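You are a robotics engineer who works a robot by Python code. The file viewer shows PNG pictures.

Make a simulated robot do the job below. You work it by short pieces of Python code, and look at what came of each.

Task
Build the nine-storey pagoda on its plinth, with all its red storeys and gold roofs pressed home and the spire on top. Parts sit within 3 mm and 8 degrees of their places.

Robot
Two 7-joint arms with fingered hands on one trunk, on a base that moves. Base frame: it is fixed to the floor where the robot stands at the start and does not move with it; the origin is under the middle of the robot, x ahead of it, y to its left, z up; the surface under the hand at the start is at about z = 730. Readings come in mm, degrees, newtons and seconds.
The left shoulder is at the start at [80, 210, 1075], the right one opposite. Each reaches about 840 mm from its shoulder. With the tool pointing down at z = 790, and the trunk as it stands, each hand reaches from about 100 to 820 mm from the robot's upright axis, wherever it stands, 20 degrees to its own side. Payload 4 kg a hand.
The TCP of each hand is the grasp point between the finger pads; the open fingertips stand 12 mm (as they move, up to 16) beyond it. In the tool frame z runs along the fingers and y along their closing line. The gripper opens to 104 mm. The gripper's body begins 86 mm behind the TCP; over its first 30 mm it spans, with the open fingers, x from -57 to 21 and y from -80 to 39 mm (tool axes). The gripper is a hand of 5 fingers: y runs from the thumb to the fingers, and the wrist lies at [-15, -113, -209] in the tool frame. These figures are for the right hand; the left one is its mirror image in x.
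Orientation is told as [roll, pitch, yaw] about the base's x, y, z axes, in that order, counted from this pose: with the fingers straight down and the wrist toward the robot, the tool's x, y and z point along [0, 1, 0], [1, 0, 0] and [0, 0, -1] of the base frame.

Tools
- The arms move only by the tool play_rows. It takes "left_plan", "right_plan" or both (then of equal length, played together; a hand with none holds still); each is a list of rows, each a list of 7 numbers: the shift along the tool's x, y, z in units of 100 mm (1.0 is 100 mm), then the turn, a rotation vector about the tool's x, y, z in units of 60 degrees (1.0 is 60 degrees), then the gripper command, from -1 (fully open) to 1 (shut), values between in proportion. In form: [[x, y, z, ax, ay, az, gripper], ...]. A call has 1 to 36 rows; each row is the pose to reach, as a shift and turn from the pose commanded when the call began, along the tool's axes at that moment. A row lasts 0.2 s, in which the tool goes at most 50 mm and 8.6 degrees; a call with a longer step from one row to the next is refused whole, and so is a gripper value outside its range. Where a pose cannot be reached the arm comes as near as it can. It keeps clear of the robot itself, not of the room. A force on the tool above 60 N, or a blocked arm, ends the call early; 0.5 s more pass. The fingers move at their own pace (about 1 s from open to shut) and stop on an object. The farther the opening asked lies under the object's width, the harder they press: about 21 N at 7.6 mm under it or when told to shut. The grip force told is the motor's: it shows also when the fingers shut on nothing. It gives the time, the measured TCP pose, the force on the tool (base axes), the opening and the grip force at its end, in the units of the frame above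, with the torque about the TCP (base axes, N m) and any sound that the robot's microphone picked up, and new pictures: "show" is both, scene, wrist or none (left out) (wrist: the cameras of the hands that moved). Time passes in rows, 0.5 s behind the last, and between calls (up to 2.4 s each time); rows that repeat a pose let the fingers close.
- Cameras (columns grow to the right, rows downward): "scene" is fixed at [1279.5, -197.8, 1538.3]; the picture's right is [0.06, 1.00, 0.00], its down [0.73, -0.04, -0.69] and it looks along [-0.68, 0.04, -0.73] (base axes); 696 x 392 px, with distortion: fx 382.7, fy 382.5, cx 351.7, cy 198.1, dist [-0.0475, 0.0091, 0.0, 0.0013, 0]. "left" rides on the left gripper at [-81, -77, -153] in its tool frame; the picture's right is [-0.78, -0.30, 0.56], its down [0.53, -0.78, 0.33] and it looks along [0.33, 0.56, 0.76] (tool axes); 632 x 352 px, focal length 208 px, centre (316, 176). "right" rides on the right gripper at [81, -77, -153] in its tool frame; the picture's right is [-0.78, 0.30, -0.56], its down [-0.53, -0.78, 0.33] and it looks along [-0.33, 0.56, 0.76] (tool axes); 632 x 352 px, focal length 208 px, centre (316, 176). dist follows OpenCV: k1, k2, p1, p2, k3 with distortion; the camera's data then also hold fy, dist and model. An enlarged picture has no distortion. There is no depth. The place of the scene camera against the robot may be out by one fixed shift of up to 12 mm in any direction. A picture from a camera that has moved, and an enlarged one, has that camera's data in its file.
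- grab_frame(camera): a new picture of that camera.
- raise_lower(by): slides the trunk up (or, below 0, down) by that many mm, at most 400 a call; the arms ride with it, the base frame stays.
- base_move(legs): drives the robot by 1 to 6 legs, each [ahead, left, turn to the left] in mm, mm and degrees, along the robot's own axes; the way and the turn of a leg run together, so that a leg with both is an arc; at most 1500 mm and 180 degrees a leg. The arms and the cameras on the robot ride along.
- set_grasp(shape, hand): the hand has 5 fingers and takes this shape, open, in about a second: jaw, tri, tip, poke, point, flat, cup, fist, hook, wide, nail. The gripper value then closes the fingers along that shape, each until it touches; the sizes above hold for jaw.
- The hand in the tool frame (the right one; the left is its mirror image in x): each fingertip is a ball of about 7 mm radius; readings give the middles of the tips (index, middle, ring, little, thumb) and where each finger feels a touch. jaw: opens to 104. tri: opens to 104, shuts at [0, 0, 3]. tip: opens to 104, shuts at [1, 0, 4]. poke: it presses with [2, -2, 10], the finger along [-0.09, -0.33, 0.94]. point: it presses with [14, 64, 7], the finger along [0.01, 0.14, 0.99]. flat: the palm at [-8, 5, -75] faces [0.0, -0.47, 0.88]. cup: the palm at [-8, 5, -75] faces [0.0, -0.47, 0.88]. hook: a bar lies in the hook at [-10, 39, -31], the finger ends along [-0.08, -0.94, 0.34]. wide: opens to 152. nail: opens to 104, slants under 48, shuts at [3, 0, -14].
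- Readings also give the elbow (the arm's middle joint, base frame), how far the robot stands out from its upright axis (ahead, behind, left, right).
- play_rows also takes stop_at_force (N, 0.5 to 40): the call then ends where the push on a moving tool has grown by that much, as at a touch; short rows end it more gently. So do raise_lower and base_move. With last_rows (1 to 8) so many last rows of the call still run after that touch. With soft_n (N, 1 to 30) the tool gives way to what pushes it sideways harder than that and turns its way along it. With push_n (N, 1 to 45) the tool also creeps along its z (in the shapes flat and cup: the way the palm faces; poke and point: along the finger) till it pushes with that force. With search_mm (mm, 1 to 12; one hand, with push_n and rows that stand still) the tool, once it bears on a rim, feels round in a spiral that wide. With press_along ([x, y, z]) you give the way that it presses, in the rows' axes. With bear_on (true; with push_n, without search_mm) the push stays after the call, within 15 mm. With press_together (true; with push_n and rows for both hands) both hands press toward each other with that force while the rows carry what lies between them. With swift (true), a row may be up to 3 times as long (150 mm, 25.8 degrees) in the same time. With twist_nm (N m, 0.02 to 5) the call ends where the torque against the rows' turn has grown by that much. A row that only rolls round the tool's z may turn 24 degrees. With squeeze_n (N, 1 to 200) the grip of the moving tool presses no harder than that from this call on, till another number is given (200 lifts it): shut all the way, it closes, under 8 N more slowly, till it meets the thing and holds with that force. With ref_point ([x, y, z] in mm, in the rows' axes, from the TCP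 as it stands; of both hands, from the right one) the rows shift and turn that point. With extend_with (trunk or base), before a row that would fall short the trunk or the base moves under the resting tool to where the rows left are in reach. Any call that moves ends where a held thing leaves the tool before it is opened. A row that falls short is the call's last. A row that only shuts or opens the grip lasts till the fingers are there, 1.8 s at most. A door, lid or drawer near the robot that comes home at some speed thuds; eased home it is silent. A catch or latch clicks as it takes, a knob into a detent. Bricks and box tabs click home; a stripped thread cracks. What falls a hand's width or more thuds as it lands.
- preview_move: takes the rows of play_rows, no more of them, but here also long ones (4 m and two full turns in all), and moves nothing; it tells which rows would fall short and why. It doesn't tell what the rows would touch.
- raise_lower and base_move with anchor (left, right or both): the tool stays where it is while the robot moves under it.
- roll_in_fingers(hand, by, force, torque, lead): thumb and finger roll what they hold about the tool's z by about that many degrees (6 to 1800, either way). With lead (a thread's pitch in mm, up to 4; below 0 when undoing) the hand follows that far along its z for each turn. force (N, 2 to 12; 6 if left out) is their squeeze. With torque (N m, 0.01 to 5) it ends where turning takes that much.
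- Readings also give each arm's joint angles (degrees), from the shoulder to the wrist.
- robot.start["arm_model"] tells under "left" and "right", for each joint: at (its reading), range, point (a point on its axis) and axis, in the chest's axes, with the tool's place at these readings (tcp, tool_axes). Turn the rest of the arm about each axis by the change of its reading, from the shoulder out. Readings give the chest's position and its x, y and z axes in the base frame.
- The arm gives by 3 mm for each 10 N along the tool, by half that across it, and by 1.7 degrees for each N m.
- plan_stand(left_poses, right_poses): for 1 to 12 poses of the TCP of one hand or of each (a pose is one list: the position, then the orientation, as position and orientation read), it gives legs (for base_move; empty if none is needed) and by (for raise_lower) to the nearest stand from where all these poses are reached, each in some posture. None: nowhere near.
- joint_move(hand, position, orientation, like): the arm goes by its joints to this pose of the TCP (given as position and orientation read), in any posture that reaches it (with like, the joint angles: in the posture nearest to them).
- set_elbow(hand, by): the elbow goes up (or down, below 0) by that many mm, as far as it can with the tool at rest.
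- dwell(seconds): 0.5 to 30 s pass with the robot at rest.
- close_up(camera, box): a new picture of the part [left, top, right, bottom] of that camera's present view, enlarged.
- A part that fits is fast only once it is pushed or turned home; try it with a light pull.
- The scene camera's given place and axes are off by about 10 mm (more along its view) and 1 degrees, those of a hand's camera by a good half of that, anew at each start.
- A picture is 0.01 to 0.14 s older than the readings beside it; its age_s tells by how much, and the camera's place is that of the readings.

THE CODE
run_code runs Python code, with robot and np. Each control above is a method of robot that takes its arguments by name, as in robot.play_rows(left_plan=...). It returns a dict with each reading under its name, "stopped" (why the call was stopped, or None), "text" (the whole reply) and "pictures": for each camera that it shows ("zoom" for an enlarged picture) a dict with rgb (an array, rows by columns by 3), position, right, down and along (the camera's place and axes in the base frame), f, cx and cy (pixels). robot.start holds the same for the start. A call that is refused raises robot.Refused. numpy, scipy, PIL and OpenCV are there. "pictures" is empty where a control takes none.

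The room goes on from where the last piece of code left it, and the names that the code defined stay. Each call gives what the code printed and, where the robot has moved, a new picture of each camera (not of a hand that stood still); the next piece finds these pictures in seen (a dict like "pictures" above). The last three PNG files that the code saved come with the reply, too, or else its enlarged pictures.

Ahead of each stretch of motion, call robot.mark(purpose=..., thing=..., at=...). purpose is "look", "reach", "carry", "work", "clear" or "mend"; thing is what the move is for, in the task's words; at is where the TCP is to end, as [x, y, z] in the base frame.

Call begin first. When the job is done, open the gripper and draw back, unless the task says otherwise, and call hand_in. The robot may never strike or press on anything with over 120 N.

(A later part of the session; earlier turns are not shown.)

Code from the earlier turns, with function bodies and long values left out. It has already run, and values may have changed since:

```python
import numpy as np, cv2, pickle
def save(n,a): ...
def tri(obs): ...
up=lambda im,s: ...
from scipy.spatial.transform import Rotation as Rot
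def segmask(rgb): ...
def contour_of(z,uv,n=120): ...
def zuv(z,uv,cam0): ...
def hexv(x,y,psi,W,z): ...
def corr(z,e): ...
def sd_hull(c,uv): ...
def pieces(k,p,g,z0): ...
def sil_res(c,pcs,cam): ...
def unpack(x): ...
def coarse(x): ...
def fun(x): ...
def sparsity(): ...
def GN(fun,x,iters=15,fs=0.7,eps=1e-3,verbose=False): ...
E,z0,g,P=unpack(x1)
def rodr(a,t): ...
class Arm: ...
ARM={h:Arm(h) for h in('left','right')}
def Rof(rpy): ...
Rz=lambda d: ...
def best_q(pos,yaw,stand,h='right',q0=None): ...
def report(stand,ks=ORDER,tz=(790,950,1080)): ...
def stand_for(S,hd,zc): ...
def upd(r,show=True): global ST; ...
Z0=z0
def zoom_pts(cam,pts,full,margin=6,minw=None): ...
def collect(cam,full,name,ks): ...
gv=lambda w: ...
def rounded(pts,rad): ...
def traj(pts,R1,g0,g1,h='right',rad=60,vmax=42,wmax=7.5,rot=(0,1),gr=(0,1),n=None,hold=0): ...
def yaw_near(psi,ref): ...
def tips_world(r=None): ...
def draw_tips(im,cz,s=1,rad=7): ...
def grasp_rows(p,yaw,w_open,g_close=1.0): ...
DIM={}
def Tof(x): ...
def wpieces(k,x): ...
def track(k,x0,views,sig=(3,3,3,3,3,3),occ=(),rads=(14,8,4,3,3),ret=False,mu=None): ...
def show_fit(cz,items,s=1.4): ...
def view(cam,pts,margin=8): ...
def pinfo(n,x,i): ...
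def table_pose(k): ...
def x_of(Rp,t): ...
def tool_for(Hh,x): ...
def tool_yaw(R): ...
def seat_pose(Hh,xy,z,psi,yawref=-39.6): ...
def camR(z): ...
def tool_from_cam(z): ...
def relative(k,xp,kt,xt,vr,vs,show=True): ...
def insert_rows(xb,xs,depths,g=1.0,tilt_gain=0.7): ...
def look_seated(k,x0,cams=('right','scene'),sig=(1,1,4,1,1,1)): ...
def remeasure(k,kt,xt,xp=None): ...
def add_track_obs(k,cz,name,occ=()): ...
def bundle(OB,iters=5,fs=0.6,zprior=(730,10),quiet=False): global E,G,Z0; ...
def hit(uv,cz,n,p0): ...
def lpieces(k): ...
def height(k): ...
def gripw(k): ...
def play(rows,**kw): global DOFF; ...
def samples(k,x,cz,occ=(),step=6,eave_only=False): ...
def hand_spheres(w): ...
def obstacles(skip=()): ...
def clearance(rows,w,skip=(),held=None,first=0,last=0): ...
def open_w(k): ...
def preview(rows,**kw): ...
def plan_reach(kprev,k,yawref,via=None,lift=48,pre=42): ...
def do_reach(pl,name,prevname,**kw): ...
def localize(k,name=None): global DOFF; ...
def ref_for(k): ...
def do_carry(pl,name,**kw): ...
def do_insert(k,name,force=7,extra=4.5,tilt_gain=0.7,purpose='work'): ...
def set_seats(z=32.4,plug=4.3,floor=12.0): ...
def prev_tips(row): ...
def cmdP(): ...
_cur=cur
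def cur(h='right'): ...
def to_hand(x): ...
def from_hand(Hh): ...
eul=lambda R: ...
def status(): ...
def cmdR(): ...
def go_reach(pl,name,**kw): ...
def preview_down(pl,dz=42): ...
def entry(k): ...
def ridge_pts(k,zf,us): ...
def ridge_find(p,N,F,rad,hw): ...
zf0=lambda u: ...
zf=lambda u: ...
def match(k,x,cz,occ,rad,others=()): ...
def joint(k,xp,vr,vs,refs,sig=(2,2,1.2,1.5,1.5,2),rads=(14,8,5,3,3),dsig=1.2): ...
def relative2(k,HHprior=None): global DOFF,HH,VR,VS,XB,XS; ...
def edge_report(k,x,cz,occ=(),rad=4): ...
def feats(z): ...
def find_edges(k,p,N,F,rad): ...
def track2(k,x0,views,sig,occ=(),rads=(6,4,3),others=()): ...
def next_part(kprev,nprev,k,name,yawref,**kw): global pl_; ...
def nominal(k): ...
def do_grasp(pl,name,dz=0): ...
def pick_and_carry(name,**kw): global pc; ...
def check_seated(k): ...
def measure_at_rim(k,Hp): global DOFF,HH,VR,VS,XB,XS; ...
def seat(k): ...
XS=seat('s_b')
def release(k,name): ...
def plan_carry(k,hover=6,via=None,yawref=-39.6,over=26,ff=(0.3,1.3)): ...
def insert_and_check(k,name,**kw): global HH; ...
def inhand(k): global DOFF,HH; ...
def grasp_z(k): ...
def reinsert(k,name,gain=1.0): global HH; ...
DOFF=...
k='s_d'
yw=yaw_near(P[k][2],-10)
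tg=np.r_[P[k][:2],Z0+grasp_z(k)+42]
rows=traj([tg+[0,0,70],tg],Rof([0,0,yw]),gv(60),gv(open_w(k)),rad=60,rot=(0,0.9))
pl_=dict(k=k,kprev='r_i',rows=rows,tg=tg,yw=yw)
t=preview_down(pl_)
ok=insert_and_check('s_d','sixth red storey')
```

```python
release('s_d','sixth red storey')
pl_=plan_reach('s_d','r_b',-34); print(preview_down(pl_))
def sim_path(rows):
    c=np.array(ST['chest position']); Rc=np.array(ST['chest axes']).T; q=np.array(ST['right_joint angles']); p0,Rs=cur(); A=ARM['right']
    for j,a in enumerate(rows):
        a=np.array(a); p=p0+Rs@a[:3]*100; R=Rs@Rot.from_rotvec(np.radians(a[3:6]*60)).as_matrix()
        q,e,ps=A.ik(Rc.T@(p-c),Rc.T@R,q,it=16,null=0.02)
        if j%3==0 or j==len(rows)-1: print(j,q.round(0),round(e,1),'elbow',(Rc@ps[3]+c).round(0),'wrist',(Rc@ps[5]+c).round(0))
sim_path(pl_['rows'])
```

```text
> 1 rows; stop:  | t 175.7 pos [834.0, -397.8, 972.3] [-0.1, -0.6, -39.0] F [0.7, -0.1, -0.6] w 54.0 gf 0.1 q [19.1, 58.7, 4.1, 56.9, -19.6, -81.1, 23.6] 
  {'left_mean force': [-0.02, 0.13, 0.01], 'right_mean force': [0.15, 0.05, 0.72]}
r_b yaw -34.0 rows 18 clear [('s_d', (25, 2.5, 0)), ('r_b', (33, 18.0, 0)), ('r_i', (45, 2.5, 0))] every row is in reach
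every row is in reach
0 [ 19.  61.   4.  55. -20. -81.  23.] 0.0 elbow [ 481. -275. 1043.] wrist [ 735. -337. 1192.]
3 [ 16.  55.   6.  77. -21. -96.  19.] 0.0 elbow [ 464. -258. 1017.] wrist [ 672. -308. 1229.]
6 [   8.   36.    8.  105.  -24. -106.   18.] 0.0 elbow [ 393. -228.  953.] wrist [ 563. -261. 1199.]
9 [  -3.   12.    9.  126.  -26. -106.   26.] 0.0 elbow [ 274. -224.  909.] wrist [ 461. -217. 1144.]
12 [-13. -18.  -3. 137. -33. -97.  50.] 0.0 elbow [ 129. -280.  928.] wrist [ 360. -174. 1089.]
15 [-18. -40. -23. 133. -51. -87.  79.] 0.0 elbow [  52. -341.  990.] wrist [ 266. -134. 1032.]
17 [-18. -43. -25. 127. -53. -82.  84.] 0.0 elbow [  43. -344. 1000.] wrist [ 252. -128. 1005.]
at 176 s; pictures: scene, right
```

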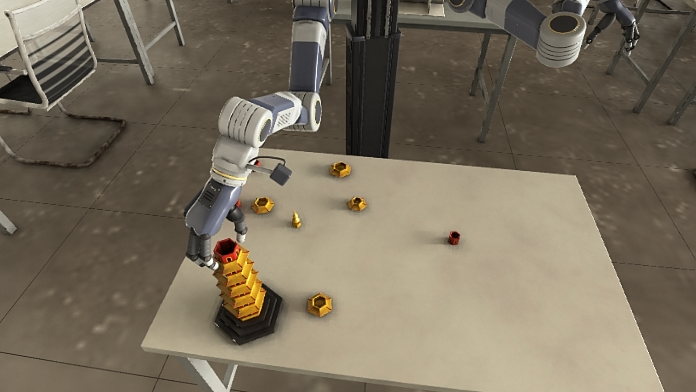

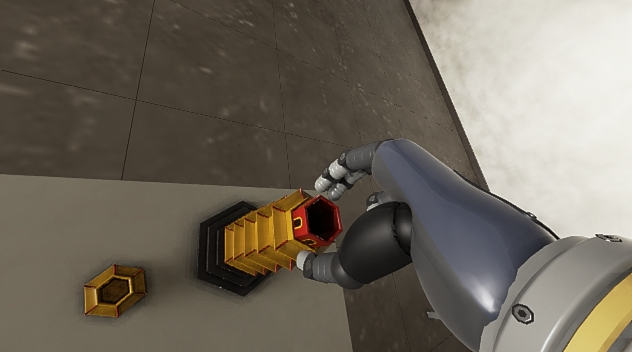

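```python
go_reach(pl_,'sixth gold roof'); print(ST['right_elbow'])
if np.linalg.norm(DOFF)<5 and np.linalg.norm(_cur()[0]-pl_['tg'])<6: pick_and_carry('sixth gold roof',ff=(0,0.5),over=36)
```

```text
> 18 rows; stop:  | t 180.3 pos [354.1, -179.0, 792.7] [-0.2, 0.0, -34.0] F [0.7, -0.2, -0.3] w 55.3 gf 0.1 q [-13.9, -44.0, -26.4, 126.7, -54.8, -80.1, 83.1] 
  {}
on table r_b [ 1.45 -0.78  0.55 -0.    0.    0.09] n [103] inl 0.96 med 0.05 sd [0.06 0.15 0.29 0.1  0.1  0.24]
seated s_d [-0.14 -0.24  1.06  0.   -0.01  0.29] n [42] inl 0.93 med 0.09 sd [0.15 0.12 0.19 0.27 0.28 0.5 ]
at [ 354.9 -177.9  793.4] aim [ 354.6 -179.3  795.3]
[33.2, -332.2, 1004.2]
> 6 rows; stop:  | t 183.0 pos [352.3, -180.3, 753.3] [-0.3, 0.0, -34.0] F [0.3, -0.3, 0.0] w 33.2 gf 20.7 q [-13.9, -43.8, -23.4, 119.4, -54.1, -74.0, 87.6] 
  {'left_mean force': [0.11, 0.17, -0.2], 'right_mean force': [0.17, -0.07, 0.48], 'right_touch': [[8.2, 18.6, 4.3], [-9.7, 18.8, 3.8], None, None, [-0.2, -20.7, 3.0]]}
  tips [[7.7, 23.5, 4.5], [-8.6, 22.7, 3.8], [0.3, -25.7, 2.9]]
hand  [-0.99 -0.53  0.24 -0.    0.02 -0.35] n [70] inl 1.0 med 0.08 sd [0.1  0.24 0.54 0.29 0.29 0.2 ]
scene [-1.3   0.48  0.06  0.01  0.06 -0.12] n [41] inl 0.98 med 0.23 sd [0.44 0.24 0.29 0.29 0.28 0.71]
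in hand [ 0.42 -0.72 23.36] d [ 0.31 -1.02  0.17]
r_b rows 19 clear [('s_d', (41, 16.5, 17)), ('r_i', (60, 16.5, 16)), ('s_i', (75, 16.5, 16))] every row is in reach
> 19 rows; stop:  | t 187.4 pos [835.6, -396.2, 1007.7] [-0.4, -0.2, -38.8] F [-1.1, 0.5, -1.3] w 30.9 gf 20.5 q [19.2, 63.3, 3.7, 55.9, -19.4, -85.0, 22.4] 
  {'right_touch': [[8.0, 19.0, 3.7], [-7.9, 18.6, 3.9], None, None, [-0.4, -21.3, 2.3]]}
   [('r_b', 'h', 55, 0.89, 0.17), ('r_g', 'h', 57, 0.63, 0.46), ('r_i', 'h', 38, 0.97, 0.26), ('r_b', 's', 55, 0.85, 0.33), ('r_g', 's', 46, 0.78, 0.47), ('r_i', 's', 65, 0.88, 0.59)]
REL [ 2.26  1.05 11.07] sd [0.13 0.14 0.29] tilt [0.24 0.83] yaw 0.57 | in-hand change [0.02 0.65 0.05 0.39 1.04 0.26] d [ 0.55 -0.57  0.08  0.15  0.01]
at 187 s; pictures: scene, right, b.png, c.png, a.png
```

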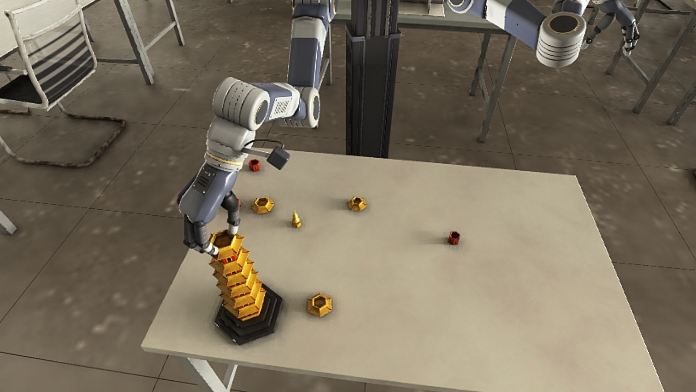

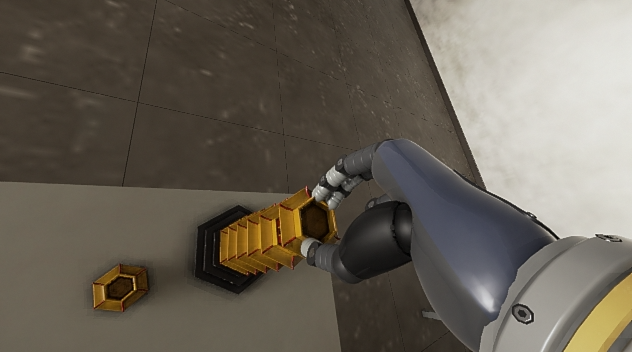

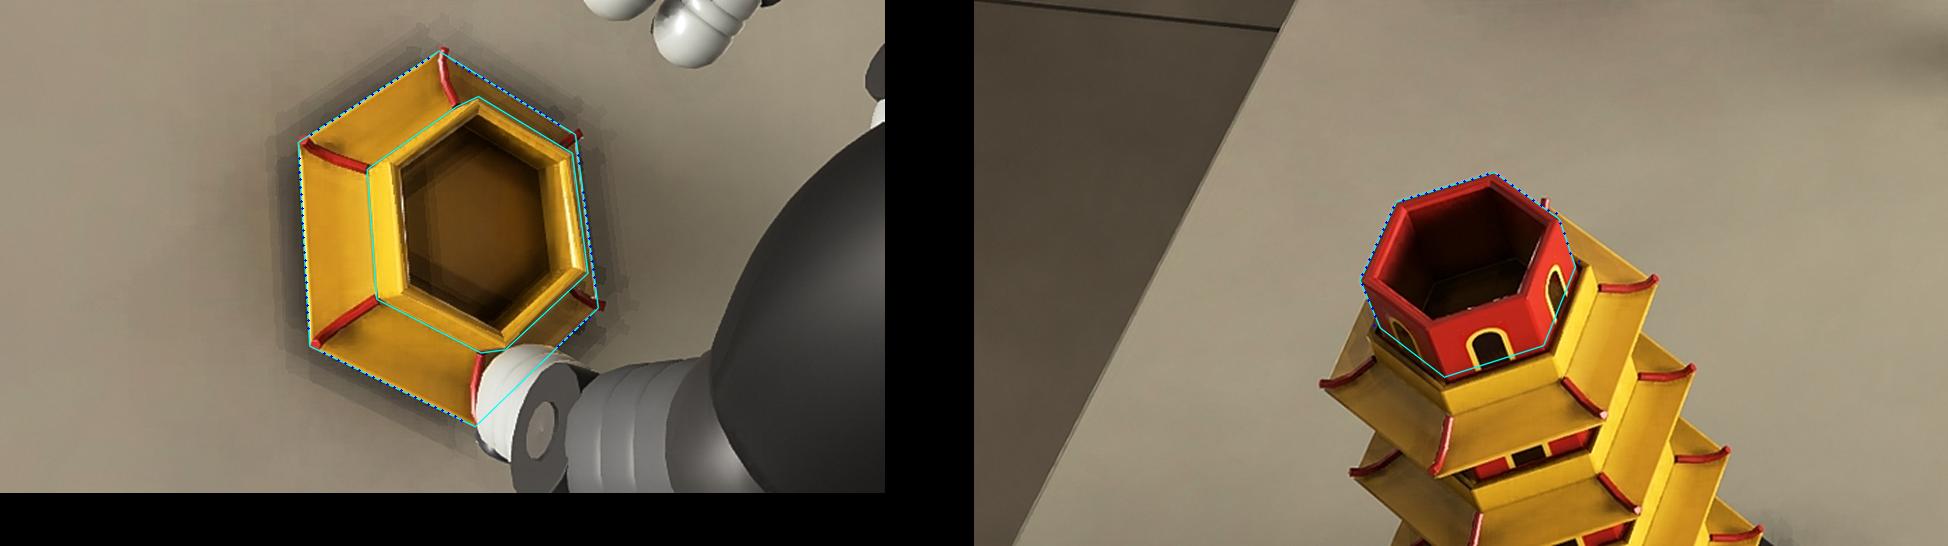

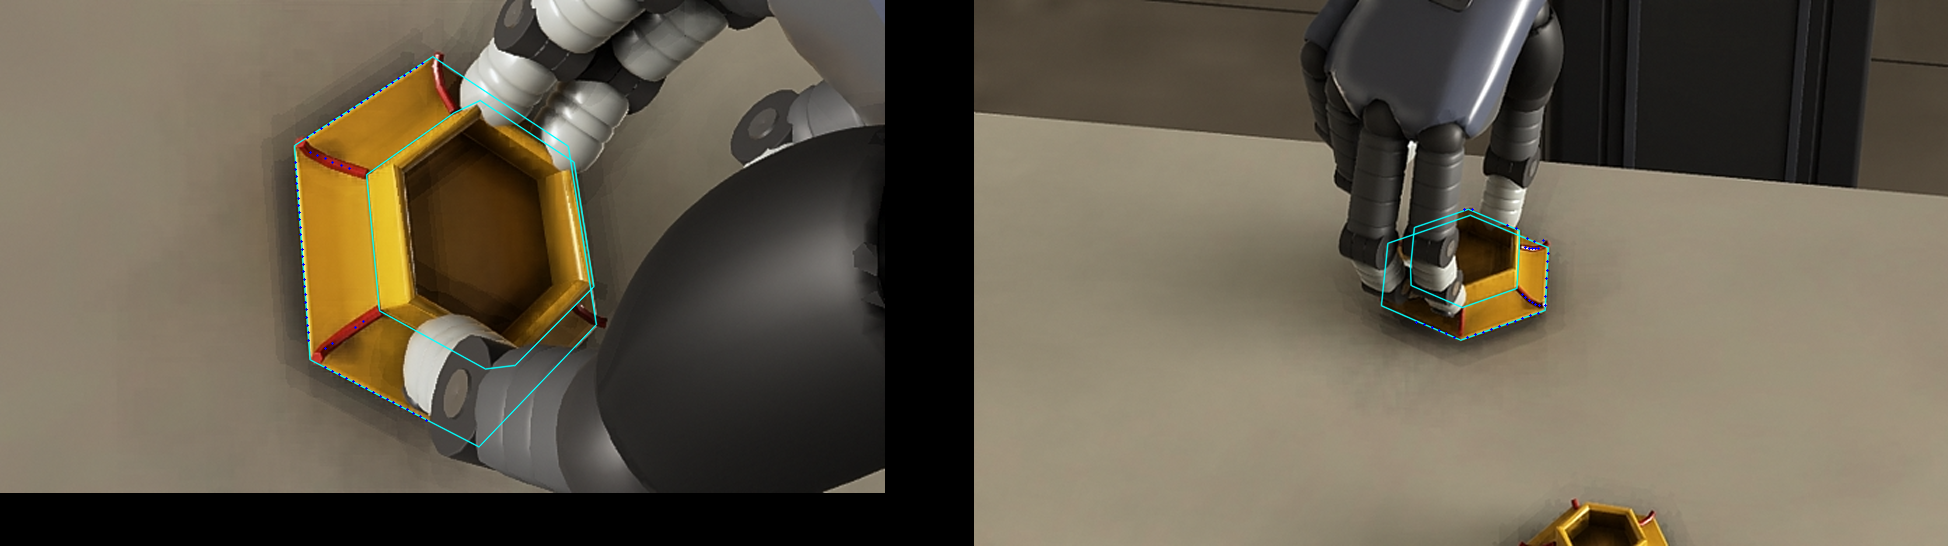

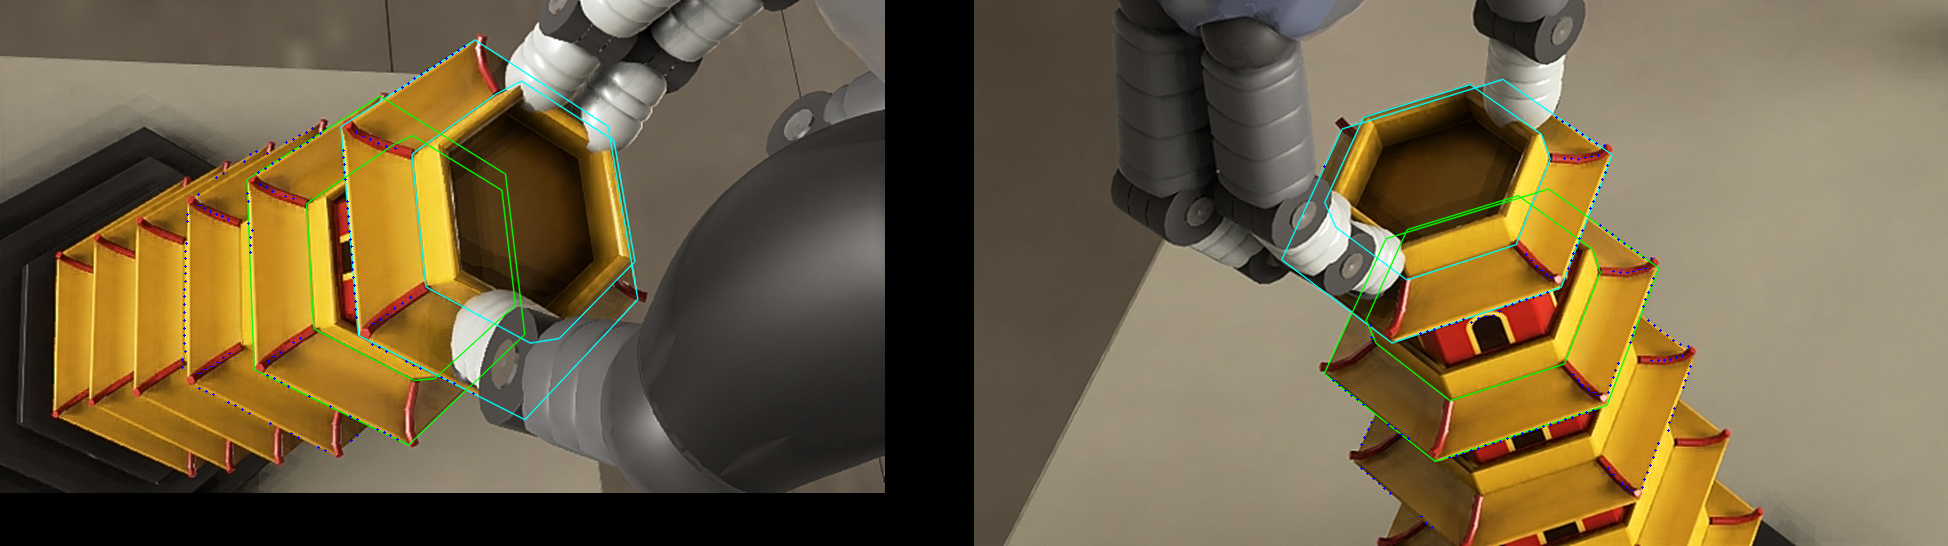

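```python
ok=insert_and_check('r_b','sixth gold roof')
```

```text
> 10 rows; stop: stopped in row 9 (right hand): the force on the tool changed by as much as was asked; the  | t 189.8 pos [831.8, -398.4, 996.6] [-0.1, -1.0, -39.6] F [0.5, 1.5, 2.0] w 30.9 gf 20.1 q [19.2, 61.0, 3.8, 57.5, -19.8, -83.8, 23.3] 
  {'right_touch': [[8.1, 18.5, 4.4], [-8.5, 18.7, 4.1], None, None, [0.7, -21.5, 2.9]], 'heard': 'snap'}
gap was 11.1 went down about 11.3 HEARD snap
   [('r_b', 'h', 45, 0.87, 0.22), ('r_g', 'h', 54, 0.8, 0.88), ('r_i', 'h', 48, 0.85, 0.23), ('r_b', 's', 52, 0.63, 0.47), ('r_g', 's', 45, 0.76, 0.62), ('r_i', 's', 62, 0.61, 0.63)]
REL [ 0.02 -0.05  0.22] sd [0.13 0.17 0.34] tilt [ 0.41 -0.23] yaw -0.29 | in-hand change [ 0.18  0.12  0.41  0.34 -0.35  0.03] d [-0.59 -1.04 -0.29  0.43  0.18]
HOME; offset from nominal [-0.12 -0.29  1.28  0.    0.    0.  ]
at 190 s; pictures: scene, right, a.png
```

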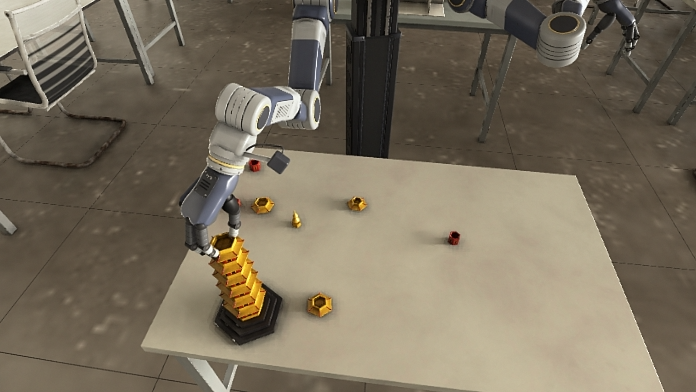

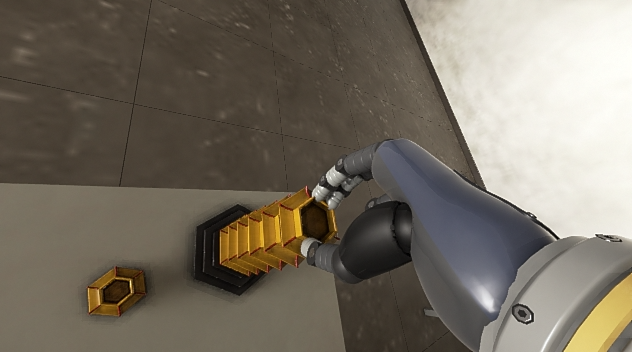

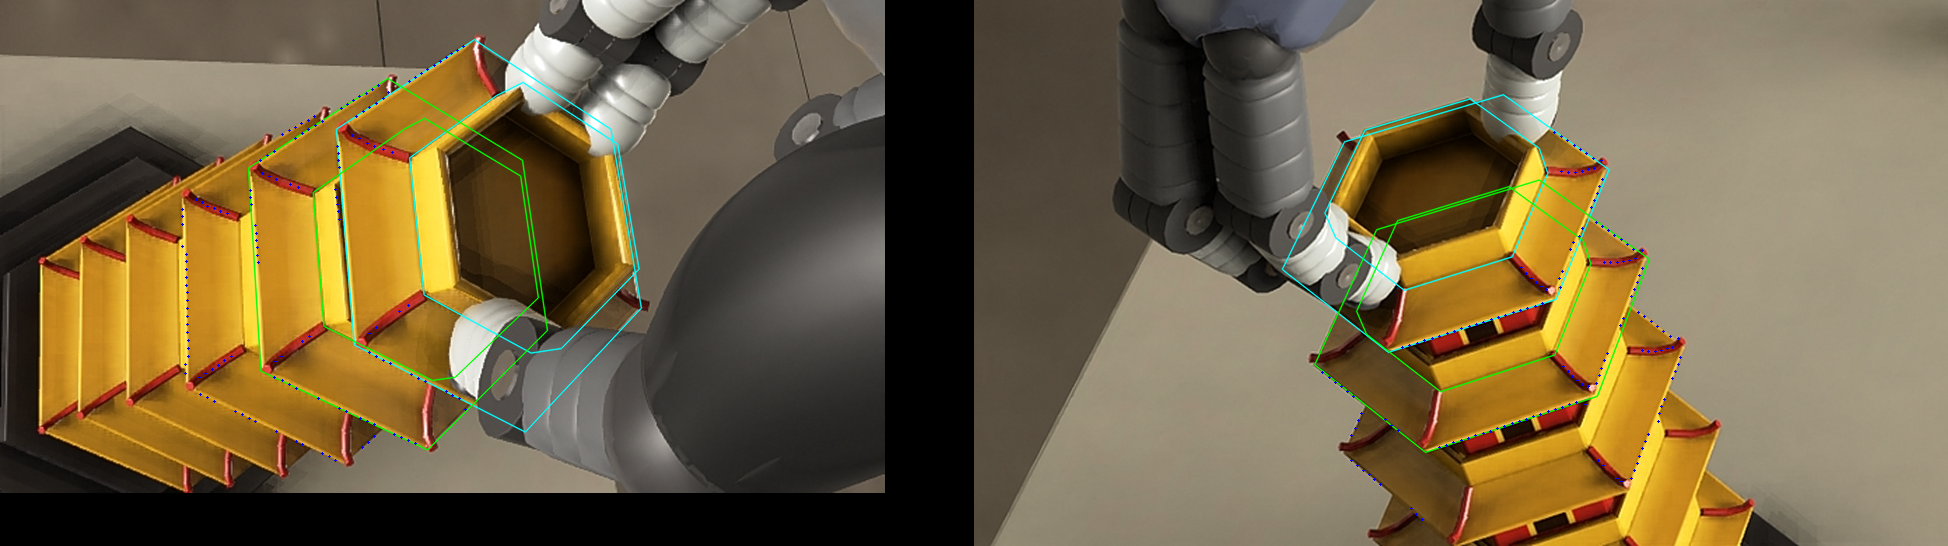

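```python
def grasp_z(k): return 22.9 if k[:2]=='r_' else min(25.0,DIM[k]['H']-2.2)
if next_part('r_b','sixth gold roof','s_c','seventh red storey',-35): pick_and_carry('seventh red storey',ff=(-0.7,0),over=36)
```

```text
> 1 rows; stop:  | t 191.9 pos [830.4, -398.7, 995.3] [-0.1, -1.0, -39.6] F [0.1, -0.3, -0.6] w 56.0 gf 0.0 q [19.2, 60.6, 3.8, 57.9, -19.8, -83.8, 23.3] 
  {'left_mean force': [0.01, -0.12, 0.16], 'right_mean force': [0.08, 0.32, 0.75]}
s_c yaw -35.0 rows 15 clear [('s_c', (31, 15.0, 1)), ('r_b', (32, 2.5, 0)), ('r_c', (46, 15.0, 1))] every row is in reach
> 15 rows; stop:  | t 195.5 pos [503.3, -489.3, 797.4] [-0.2, -0.1, -35.2] F [0.1, 0.3, 0.4] w 54.4 gf 0.0 q [38.3, -0.9, 21.1, 106.3, 9.5, -69.5, -14.8] 
  {}
on table s_c [ 1.31 -0.77  0.37  0.01  0.01  0.01] n [118] inl 0.99 med 0.16 sd [0.04 0.15 0.27 0.1  0.09 0.32]
seated r_b [-0.15 -0.1   1.17  0.05  0.22 -0.11] n [89] inl 0.83 med 0.31 sd [0.14 0.1  0.18 0.23 0.22 0.23]
at [ 503.4 -488.5  797.9] aim [ 503.8 -487.8  796.6]
elbow [218.0, -217.4, 906.5]
> 5 rows; stop:  | t 198.3 pos [504.0, -487.5, 754.7] [-0.2, -0.1, -35.2] F [-0.5, 0.7, 0.4] w 25.6 gf 21.4 q [37.6, -3.4, 20.5, 99.9, 10.1, -60.7, -14.9] 
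  {'right_touch': [[8.5, 14.3, 3.8], [-9.0, 15.3, 3.7], None, None, [-0.3, -19.0, 2.7]]}
  tips [[8.9, 19.1, 3.8], [-8.9, 18.4, 4.2], [0.4, -23.9, 3.1]]
hand  [-0.7   1.37  0.9   0.01  0.05  0.04] n [101] inl 0.73 med 0.26 sd [0.06 0.19 0.31 0.29 0.23 0.38]
scene [-1.82  0.69  0.07 -0.01 -0.01  0.07] n [33] inl 0.88 med 0.32 sd [0.41 0.22 0.29 0.29 0.3  1.34]
in hand [-0.83 -2.42 24.2 ] d [1.13 0.68 0.83]
s_c rows 16 clear [('r_c', (28, 0.25, 1)), ('r_b', (40, 13.5, 26)), ('s_d', (56, 13.5, 26))] every row is in reach
> 16 rows; stop:  | t 201.9 pos [836.2, -394.9, 1023.0] [-0.2, -0.1, -39.7] F [0.1, -0.4, 0.0] w 24.5 gf 21.0 q [18.4, 65.2, 5.0, 55.5, -20.8, -86.3, 22.3] 
  {'right_touch': [[9.5, 14.1, 3.8], [-8.5, 13.8, 3.9], None, None, [1.0, -20.6, 2.4]]}
   [('s_c', 'h', 77, 0.7, 0.31), ('r_i', 'h', 55, 0.87, 0.11), ('r_b', 'h', 65, 0.74, 0.31), ('s_c', 's', 61, 0.89, 0.28), ('r_i', 's', 61, 0.9, 0.55), ('r_b', 's', 73, 0.82, 0.47)]
REL [ 0.96  2.19 12.84] sd [0.13 0.18 0.17] tilt [ 0.57 -0.39] yaw -0.07 | in-hand change [ 0.17  0.47 -0.61  0.63 -0.25 -0.3 ] d [0.58 0.37 0.75 0.03 0.06]
at 202 s; pictures: scene, right, b.png, c.png, a.png
```

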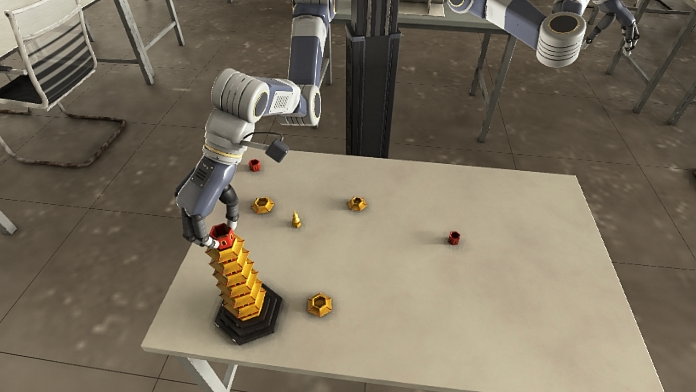

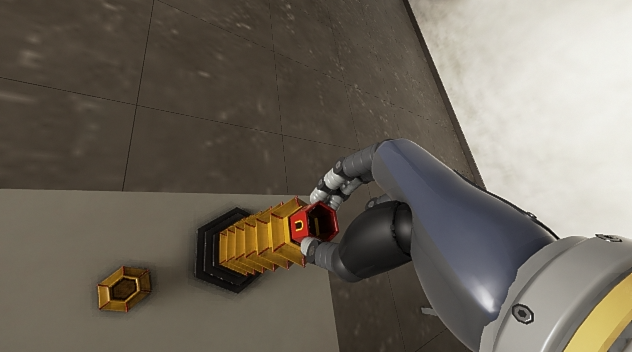

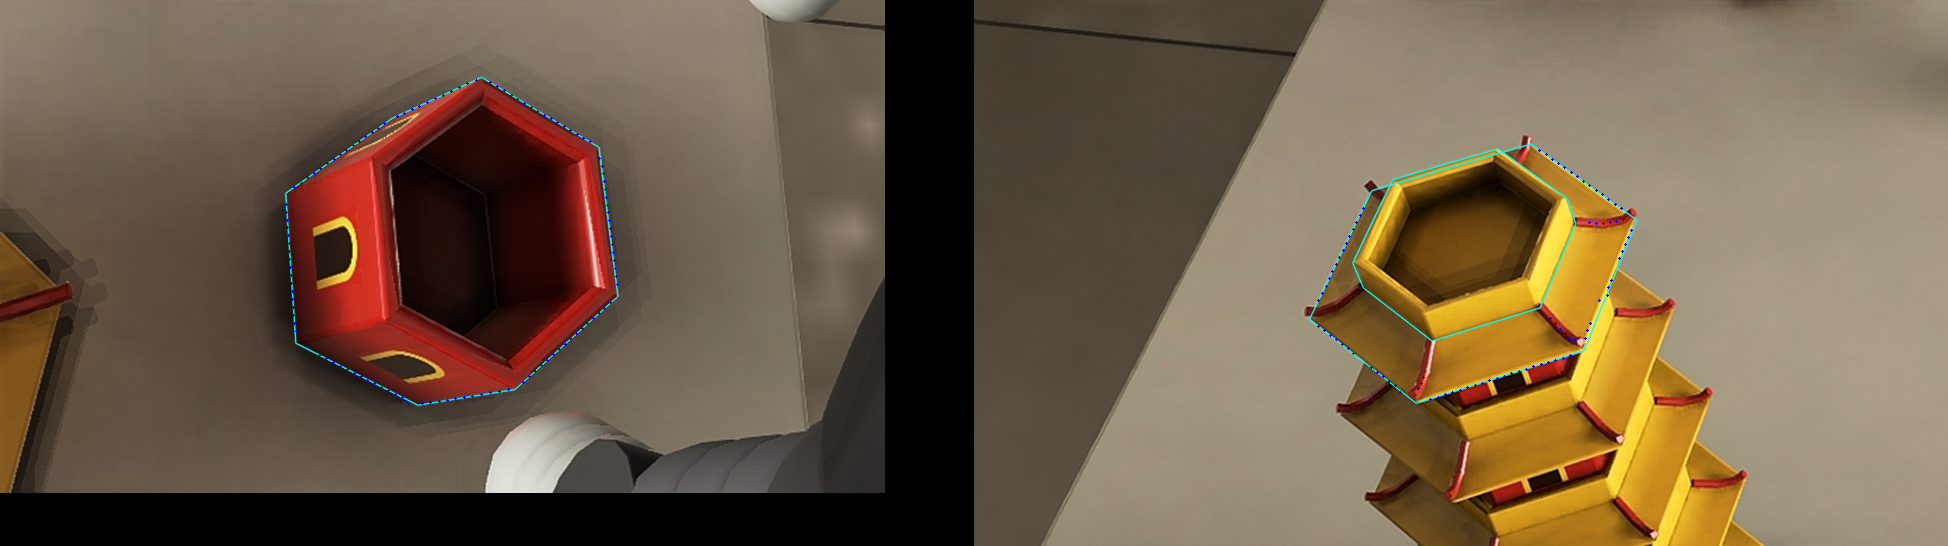

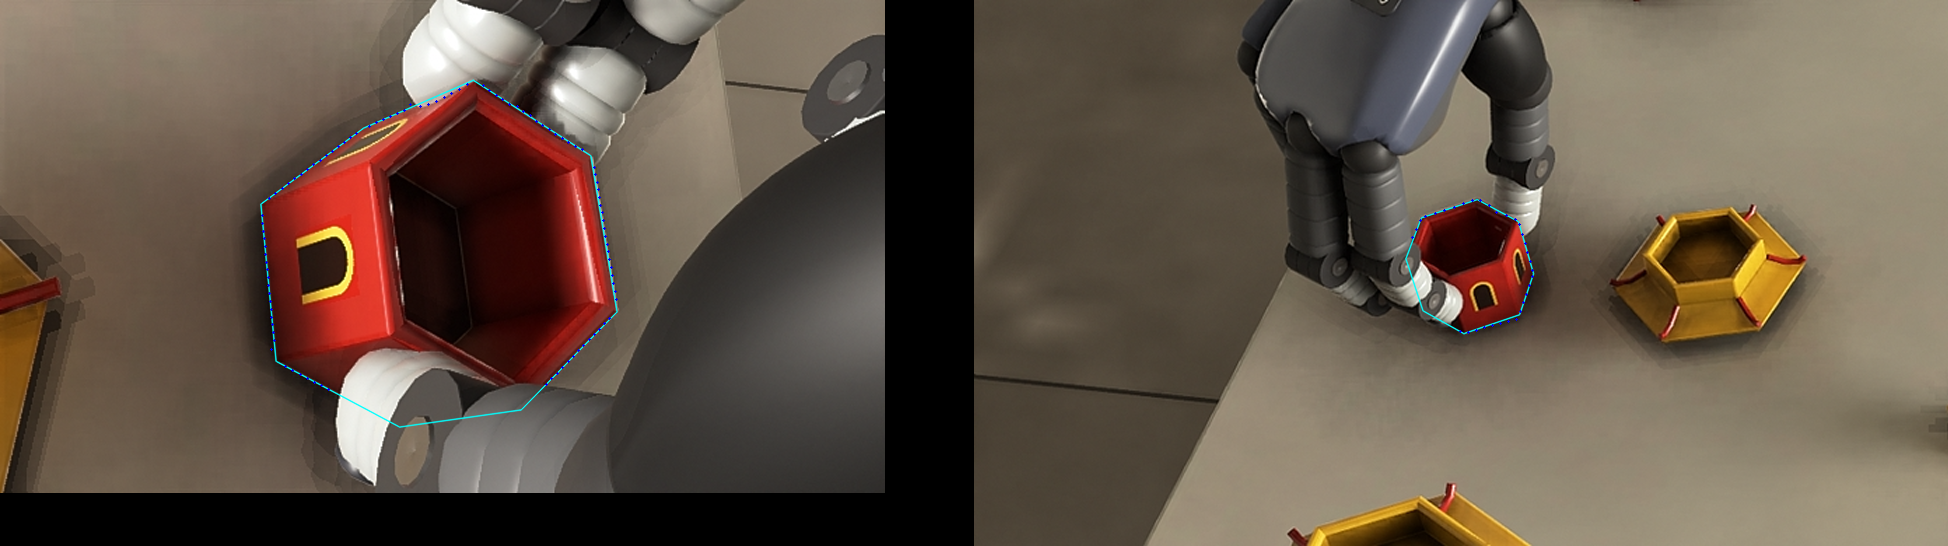

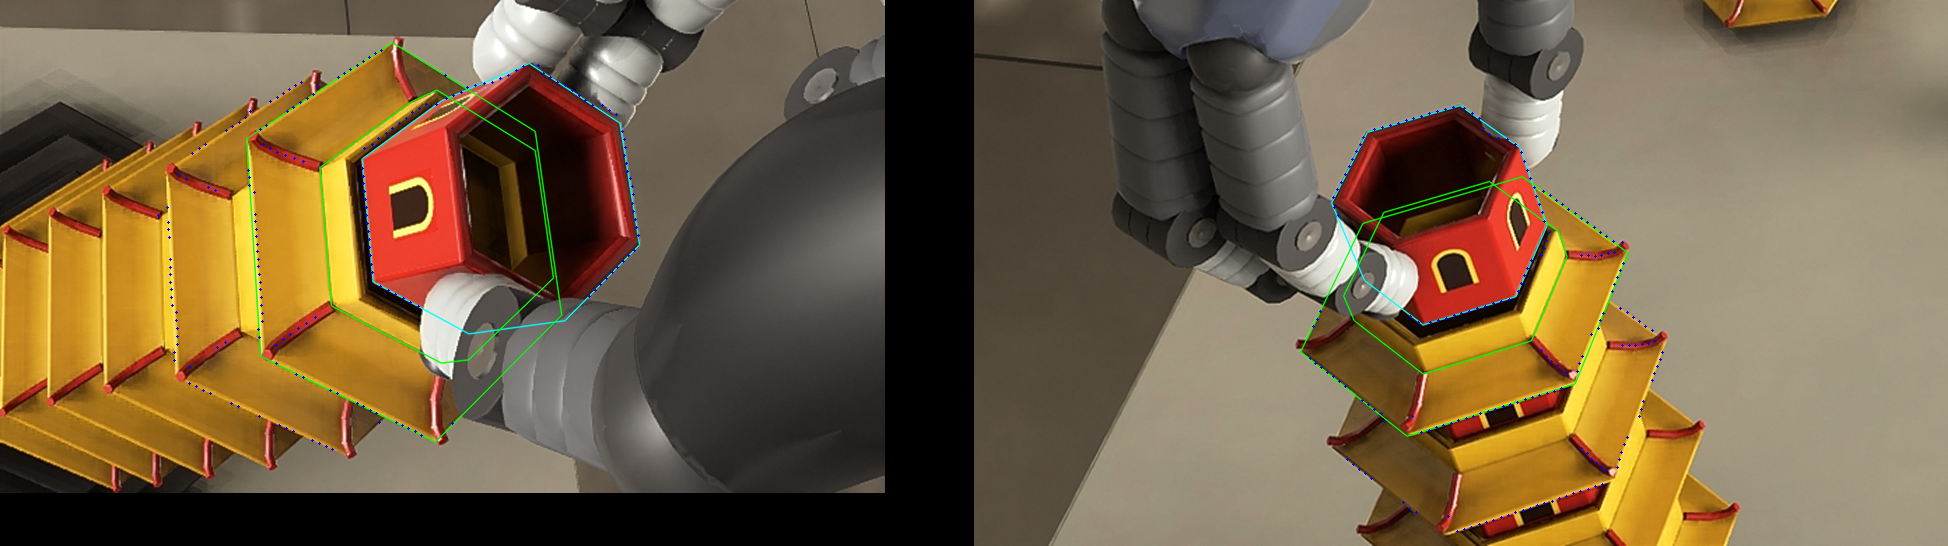

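```python
def soften():
    e=(XB-XS)[:2]; n=np.linalg.norm(e); XB[:2]=XS[:2]+e*max(0.7,1-0.35/max(n,1e-6))
soften(); ok=insert_and_check('s_c','seventh red storey')
```

```text
> 11 rows; stop: stopped in row 11 (right hand): the force on the tool changed by as much as was asked; the | t 204.8 pos [835.8, -396.6, 1009.9] [-0.5, -0.8, -39.6] F [0.5, 0.2, 1.9] w 24.5 gf 20.8 q [18.4, 63.1, 4.8, 56.4, -21.1, -84.8, 22.6] 
  {'right_touch': [[9.0, 13.6, 3.3], [-7.9, 14.0, 3.6], None, None, [0.6, -20.6, 3.5]], 'heard': 'snap'}
gap was 12.8 went down about 12.6 HEARD snap
   [('s_c', 'h', 43, 0.81, 0.59), ('r_i', 'h', 51, 0.96, 0.29), ('r_b', 'h', 64, 0.69, 0.41), ('s_c', 's', 36, 0.81, 0.11), ('r_i', 's', 61, 0.85, 0.44), ('r_b', 's', 69, 0.64, 0.66)]
REL [0.08 0.24 0.36] sd [0.17 0.21 0.2 ] tilt [-0.07 -0.63] yaw 0.04 | in-hand change [ 0.03 -0.02  0.18 -0.01  0.03  0.16] d [ 1.25 -0.77  0.69 -0.08  0.15]
HOME; offset from nominal [-0.07  0.15  1.52  0.    0.   -0.08]
at 205 s; pictures: scene, right, a.png
```

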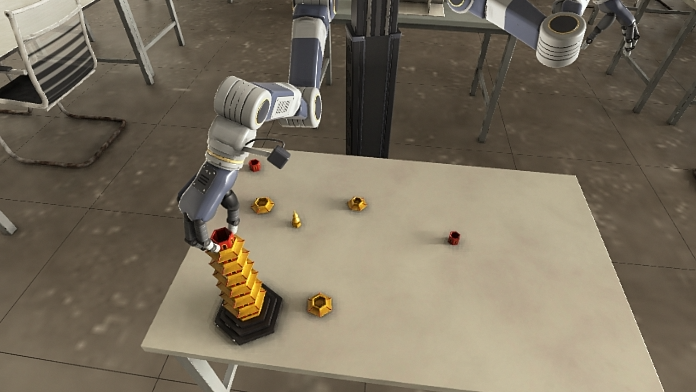

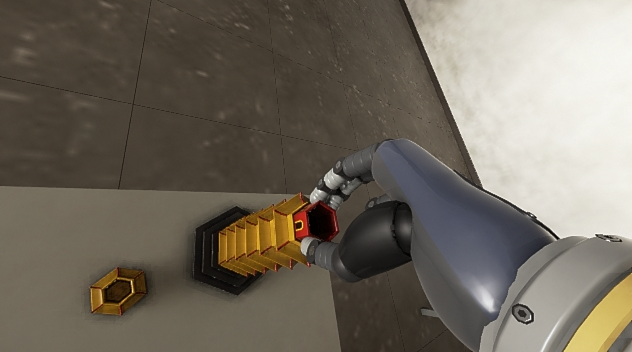

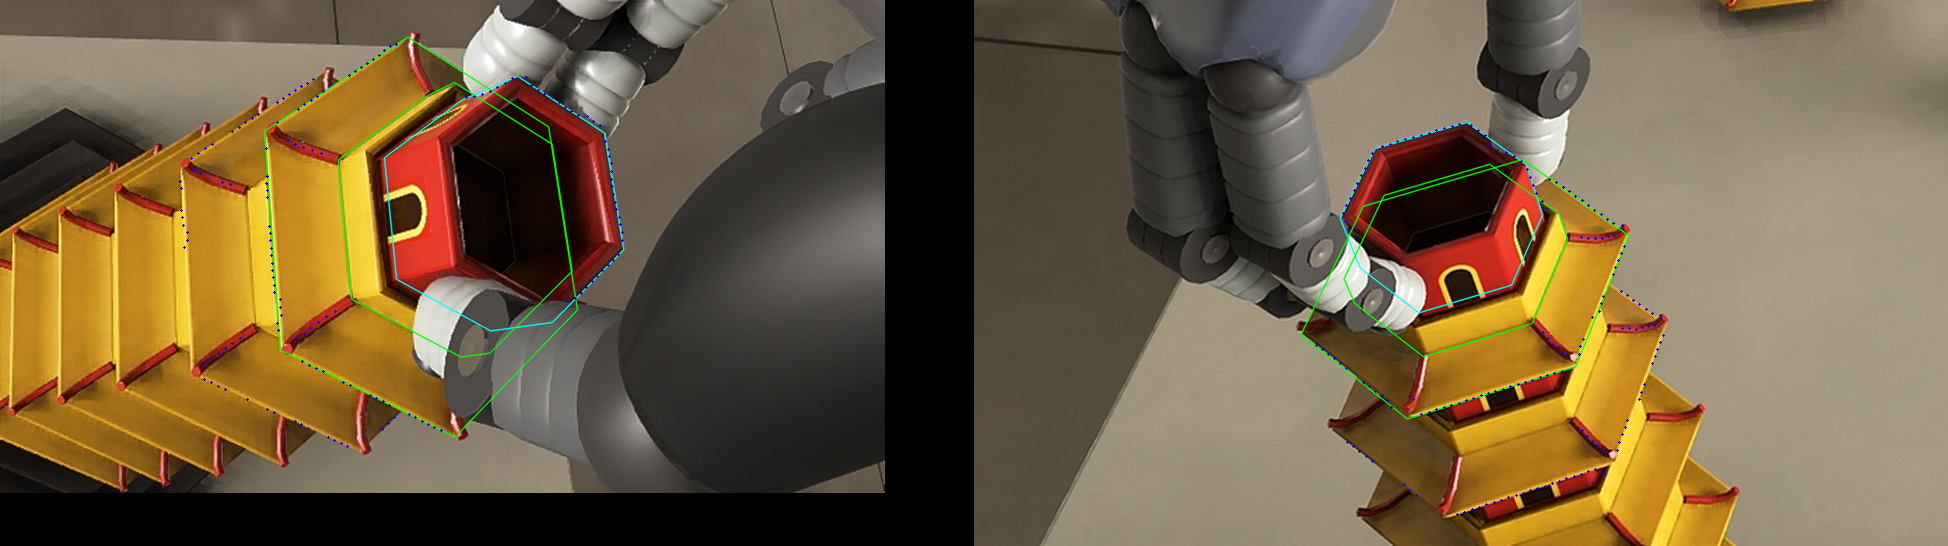

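```python
SPV=[]
def grab_spire():
    pts=np.vstack([hexv(P['spire'][0],P['spire'][1],0,26,Z0+z) for z in (0,64)])
    v=view('right',pts,margin=6); v['position']=v['position']-DOFF; SPV.append(v); return up(v['rgb'],1.4)
if next_part('s_c','seventh red storey','r_c','seventh gold roof',-50):
    save('d.png',grab_spire())
    pick_and_carry('seventh gold roof',ff=(-0.8,-0.5),over=36)
```

```text
> 1 rows; stop:  | t 206.3 pos [833.7, -396.8, 1007.3] [-0.8, -0.3, -39.4] F [-0.1, -0.2, 0.4] w 49.8 gf 0.2 q [18.4, 63.3, 4.8, 55.9, -21.2, -85.1, 22.6] 
  {'left_mean force': [-0.18, -0.19, -0.05], 'right_mean force': [0.11, -0.12, 1.14]}
r_c yaw -52.0 rows 15 clear [('s_c', (26, 2.5, 0)), ('r_c', (33, 15.0, 0)), ('r_b', (44, 2.5, 0))] every row is in reach
> 15 rows; stop:  | t 210.3 pos [499.9, -403.6, 795.6] [0.1, 0.0, -51.8] F [-0.2, -1.3, -0.1] w 50.8 gf 0.0 q [21.0, -13.0, 12.1, 115.8, -15.2, -70.7, 30.4] 
  {}
on table r_c [-0.14 -0.75  0.05 -0.   -0.   -0.01] n [116] inl 0.94 med 0.05 sd [0.05 0.14 0.28 0.1  0.1  0.24]
seated s_c [-0.1   0.02  1.53  0.06 -0.02 -0.  ] n [40] inl 0.9 med 0.18 sd [0.15 0.13 0.18 0.27 0.29 0.52]
at [ 498.9 -403.3  797.3] aim [ 501.6 -405.9  795.3]
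elbow [148.1, -216.0, 921.7]
> 6 rows; stop:  | t 212.9 pos [503.1, -408.6, 752.2] [0.1, 0.0, -51.8] F [-0.5, 0.3, 0.4] w 27.7 gf 20.8 q [21.1, -14.0, 12.2, 107.8, -16.0, -62.1, 32.9] 
  {'left_mean force': [0.07, -0.09, -0.04], 'right_mean force': [-0.1, 0.23, 0.37], 'right_touch': [[9.0, 17.5, 4.2], [-7.5, 16.2, 5.2], None, None, [0.4, -19.2, 3.0]]}
  tips [[8.2, 21.0, 3.9], [-8.0, 20.7, 3.9], [0.1, -23.8, 2.6]]
hand  [ 0.89 -1.7   0.06  0.03  0.    0.6 ] n [71] inl 0.96 med 0.07 sd [0.08 0.26 0.54 0.29 0.29 0.2 ]
scene [ 0.93 -1.22 -0.03  0.08  0.02  0.9 ] n [47] inl 0.83 med 0.49 sd [0.4  0.28 0.29 0.29 0.29 0.74]
in hand [ 1.5  -1.21 21.83] d [-0.04 -0.48  0.08]
r_c rows 16 clear [('s_c', (41, 13.5, 17)), ('r_b', (60, 13.5, 27)), ('s_d', (75, 13.5, 27))] every row is in reach
> 16 rows; stop:  | t 217.1 pos [834.1, -397.9, 1041.3] [-0.1, 0.1, -39.8] F [0.6, -0.6, -0.3] w 26.7 gf 21.0 q [17.9, 67.3, 6.9, 55.7, -22.2, -88.3, 21.0] 
  {'right_touch': [[8.7, 16.8, 4.1], [-9.2, 17.5, 3.4], None, None, [0.6, -19.0, 3.0]]}
   [('r_c', 'h', 57, 0.89, 0.22), ('r_i', 'h', 48, 0.85, 0.34), ('r_b', 'h', 61, 0.9, 0.34), ('r_c', 's', 70, 0.93, 0.23), ('r_i', 's', 50, 0.86, 0.56), ('r_b', 's', 73, 0.85, 0.47)]
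REL [ 0.35 -0.14 11.22] sd [0.11 0.11 0.17] tilt [1.61 1.11] yaw -0.62 | in-hand change [-0.25 -0.08 -0.91  1.66  0.97 -0.68] d [ 0.08 -0.34  0.55  0.07  0.06]
at 217 s; pictures: scene, right, d.png, c.png, a.png
```

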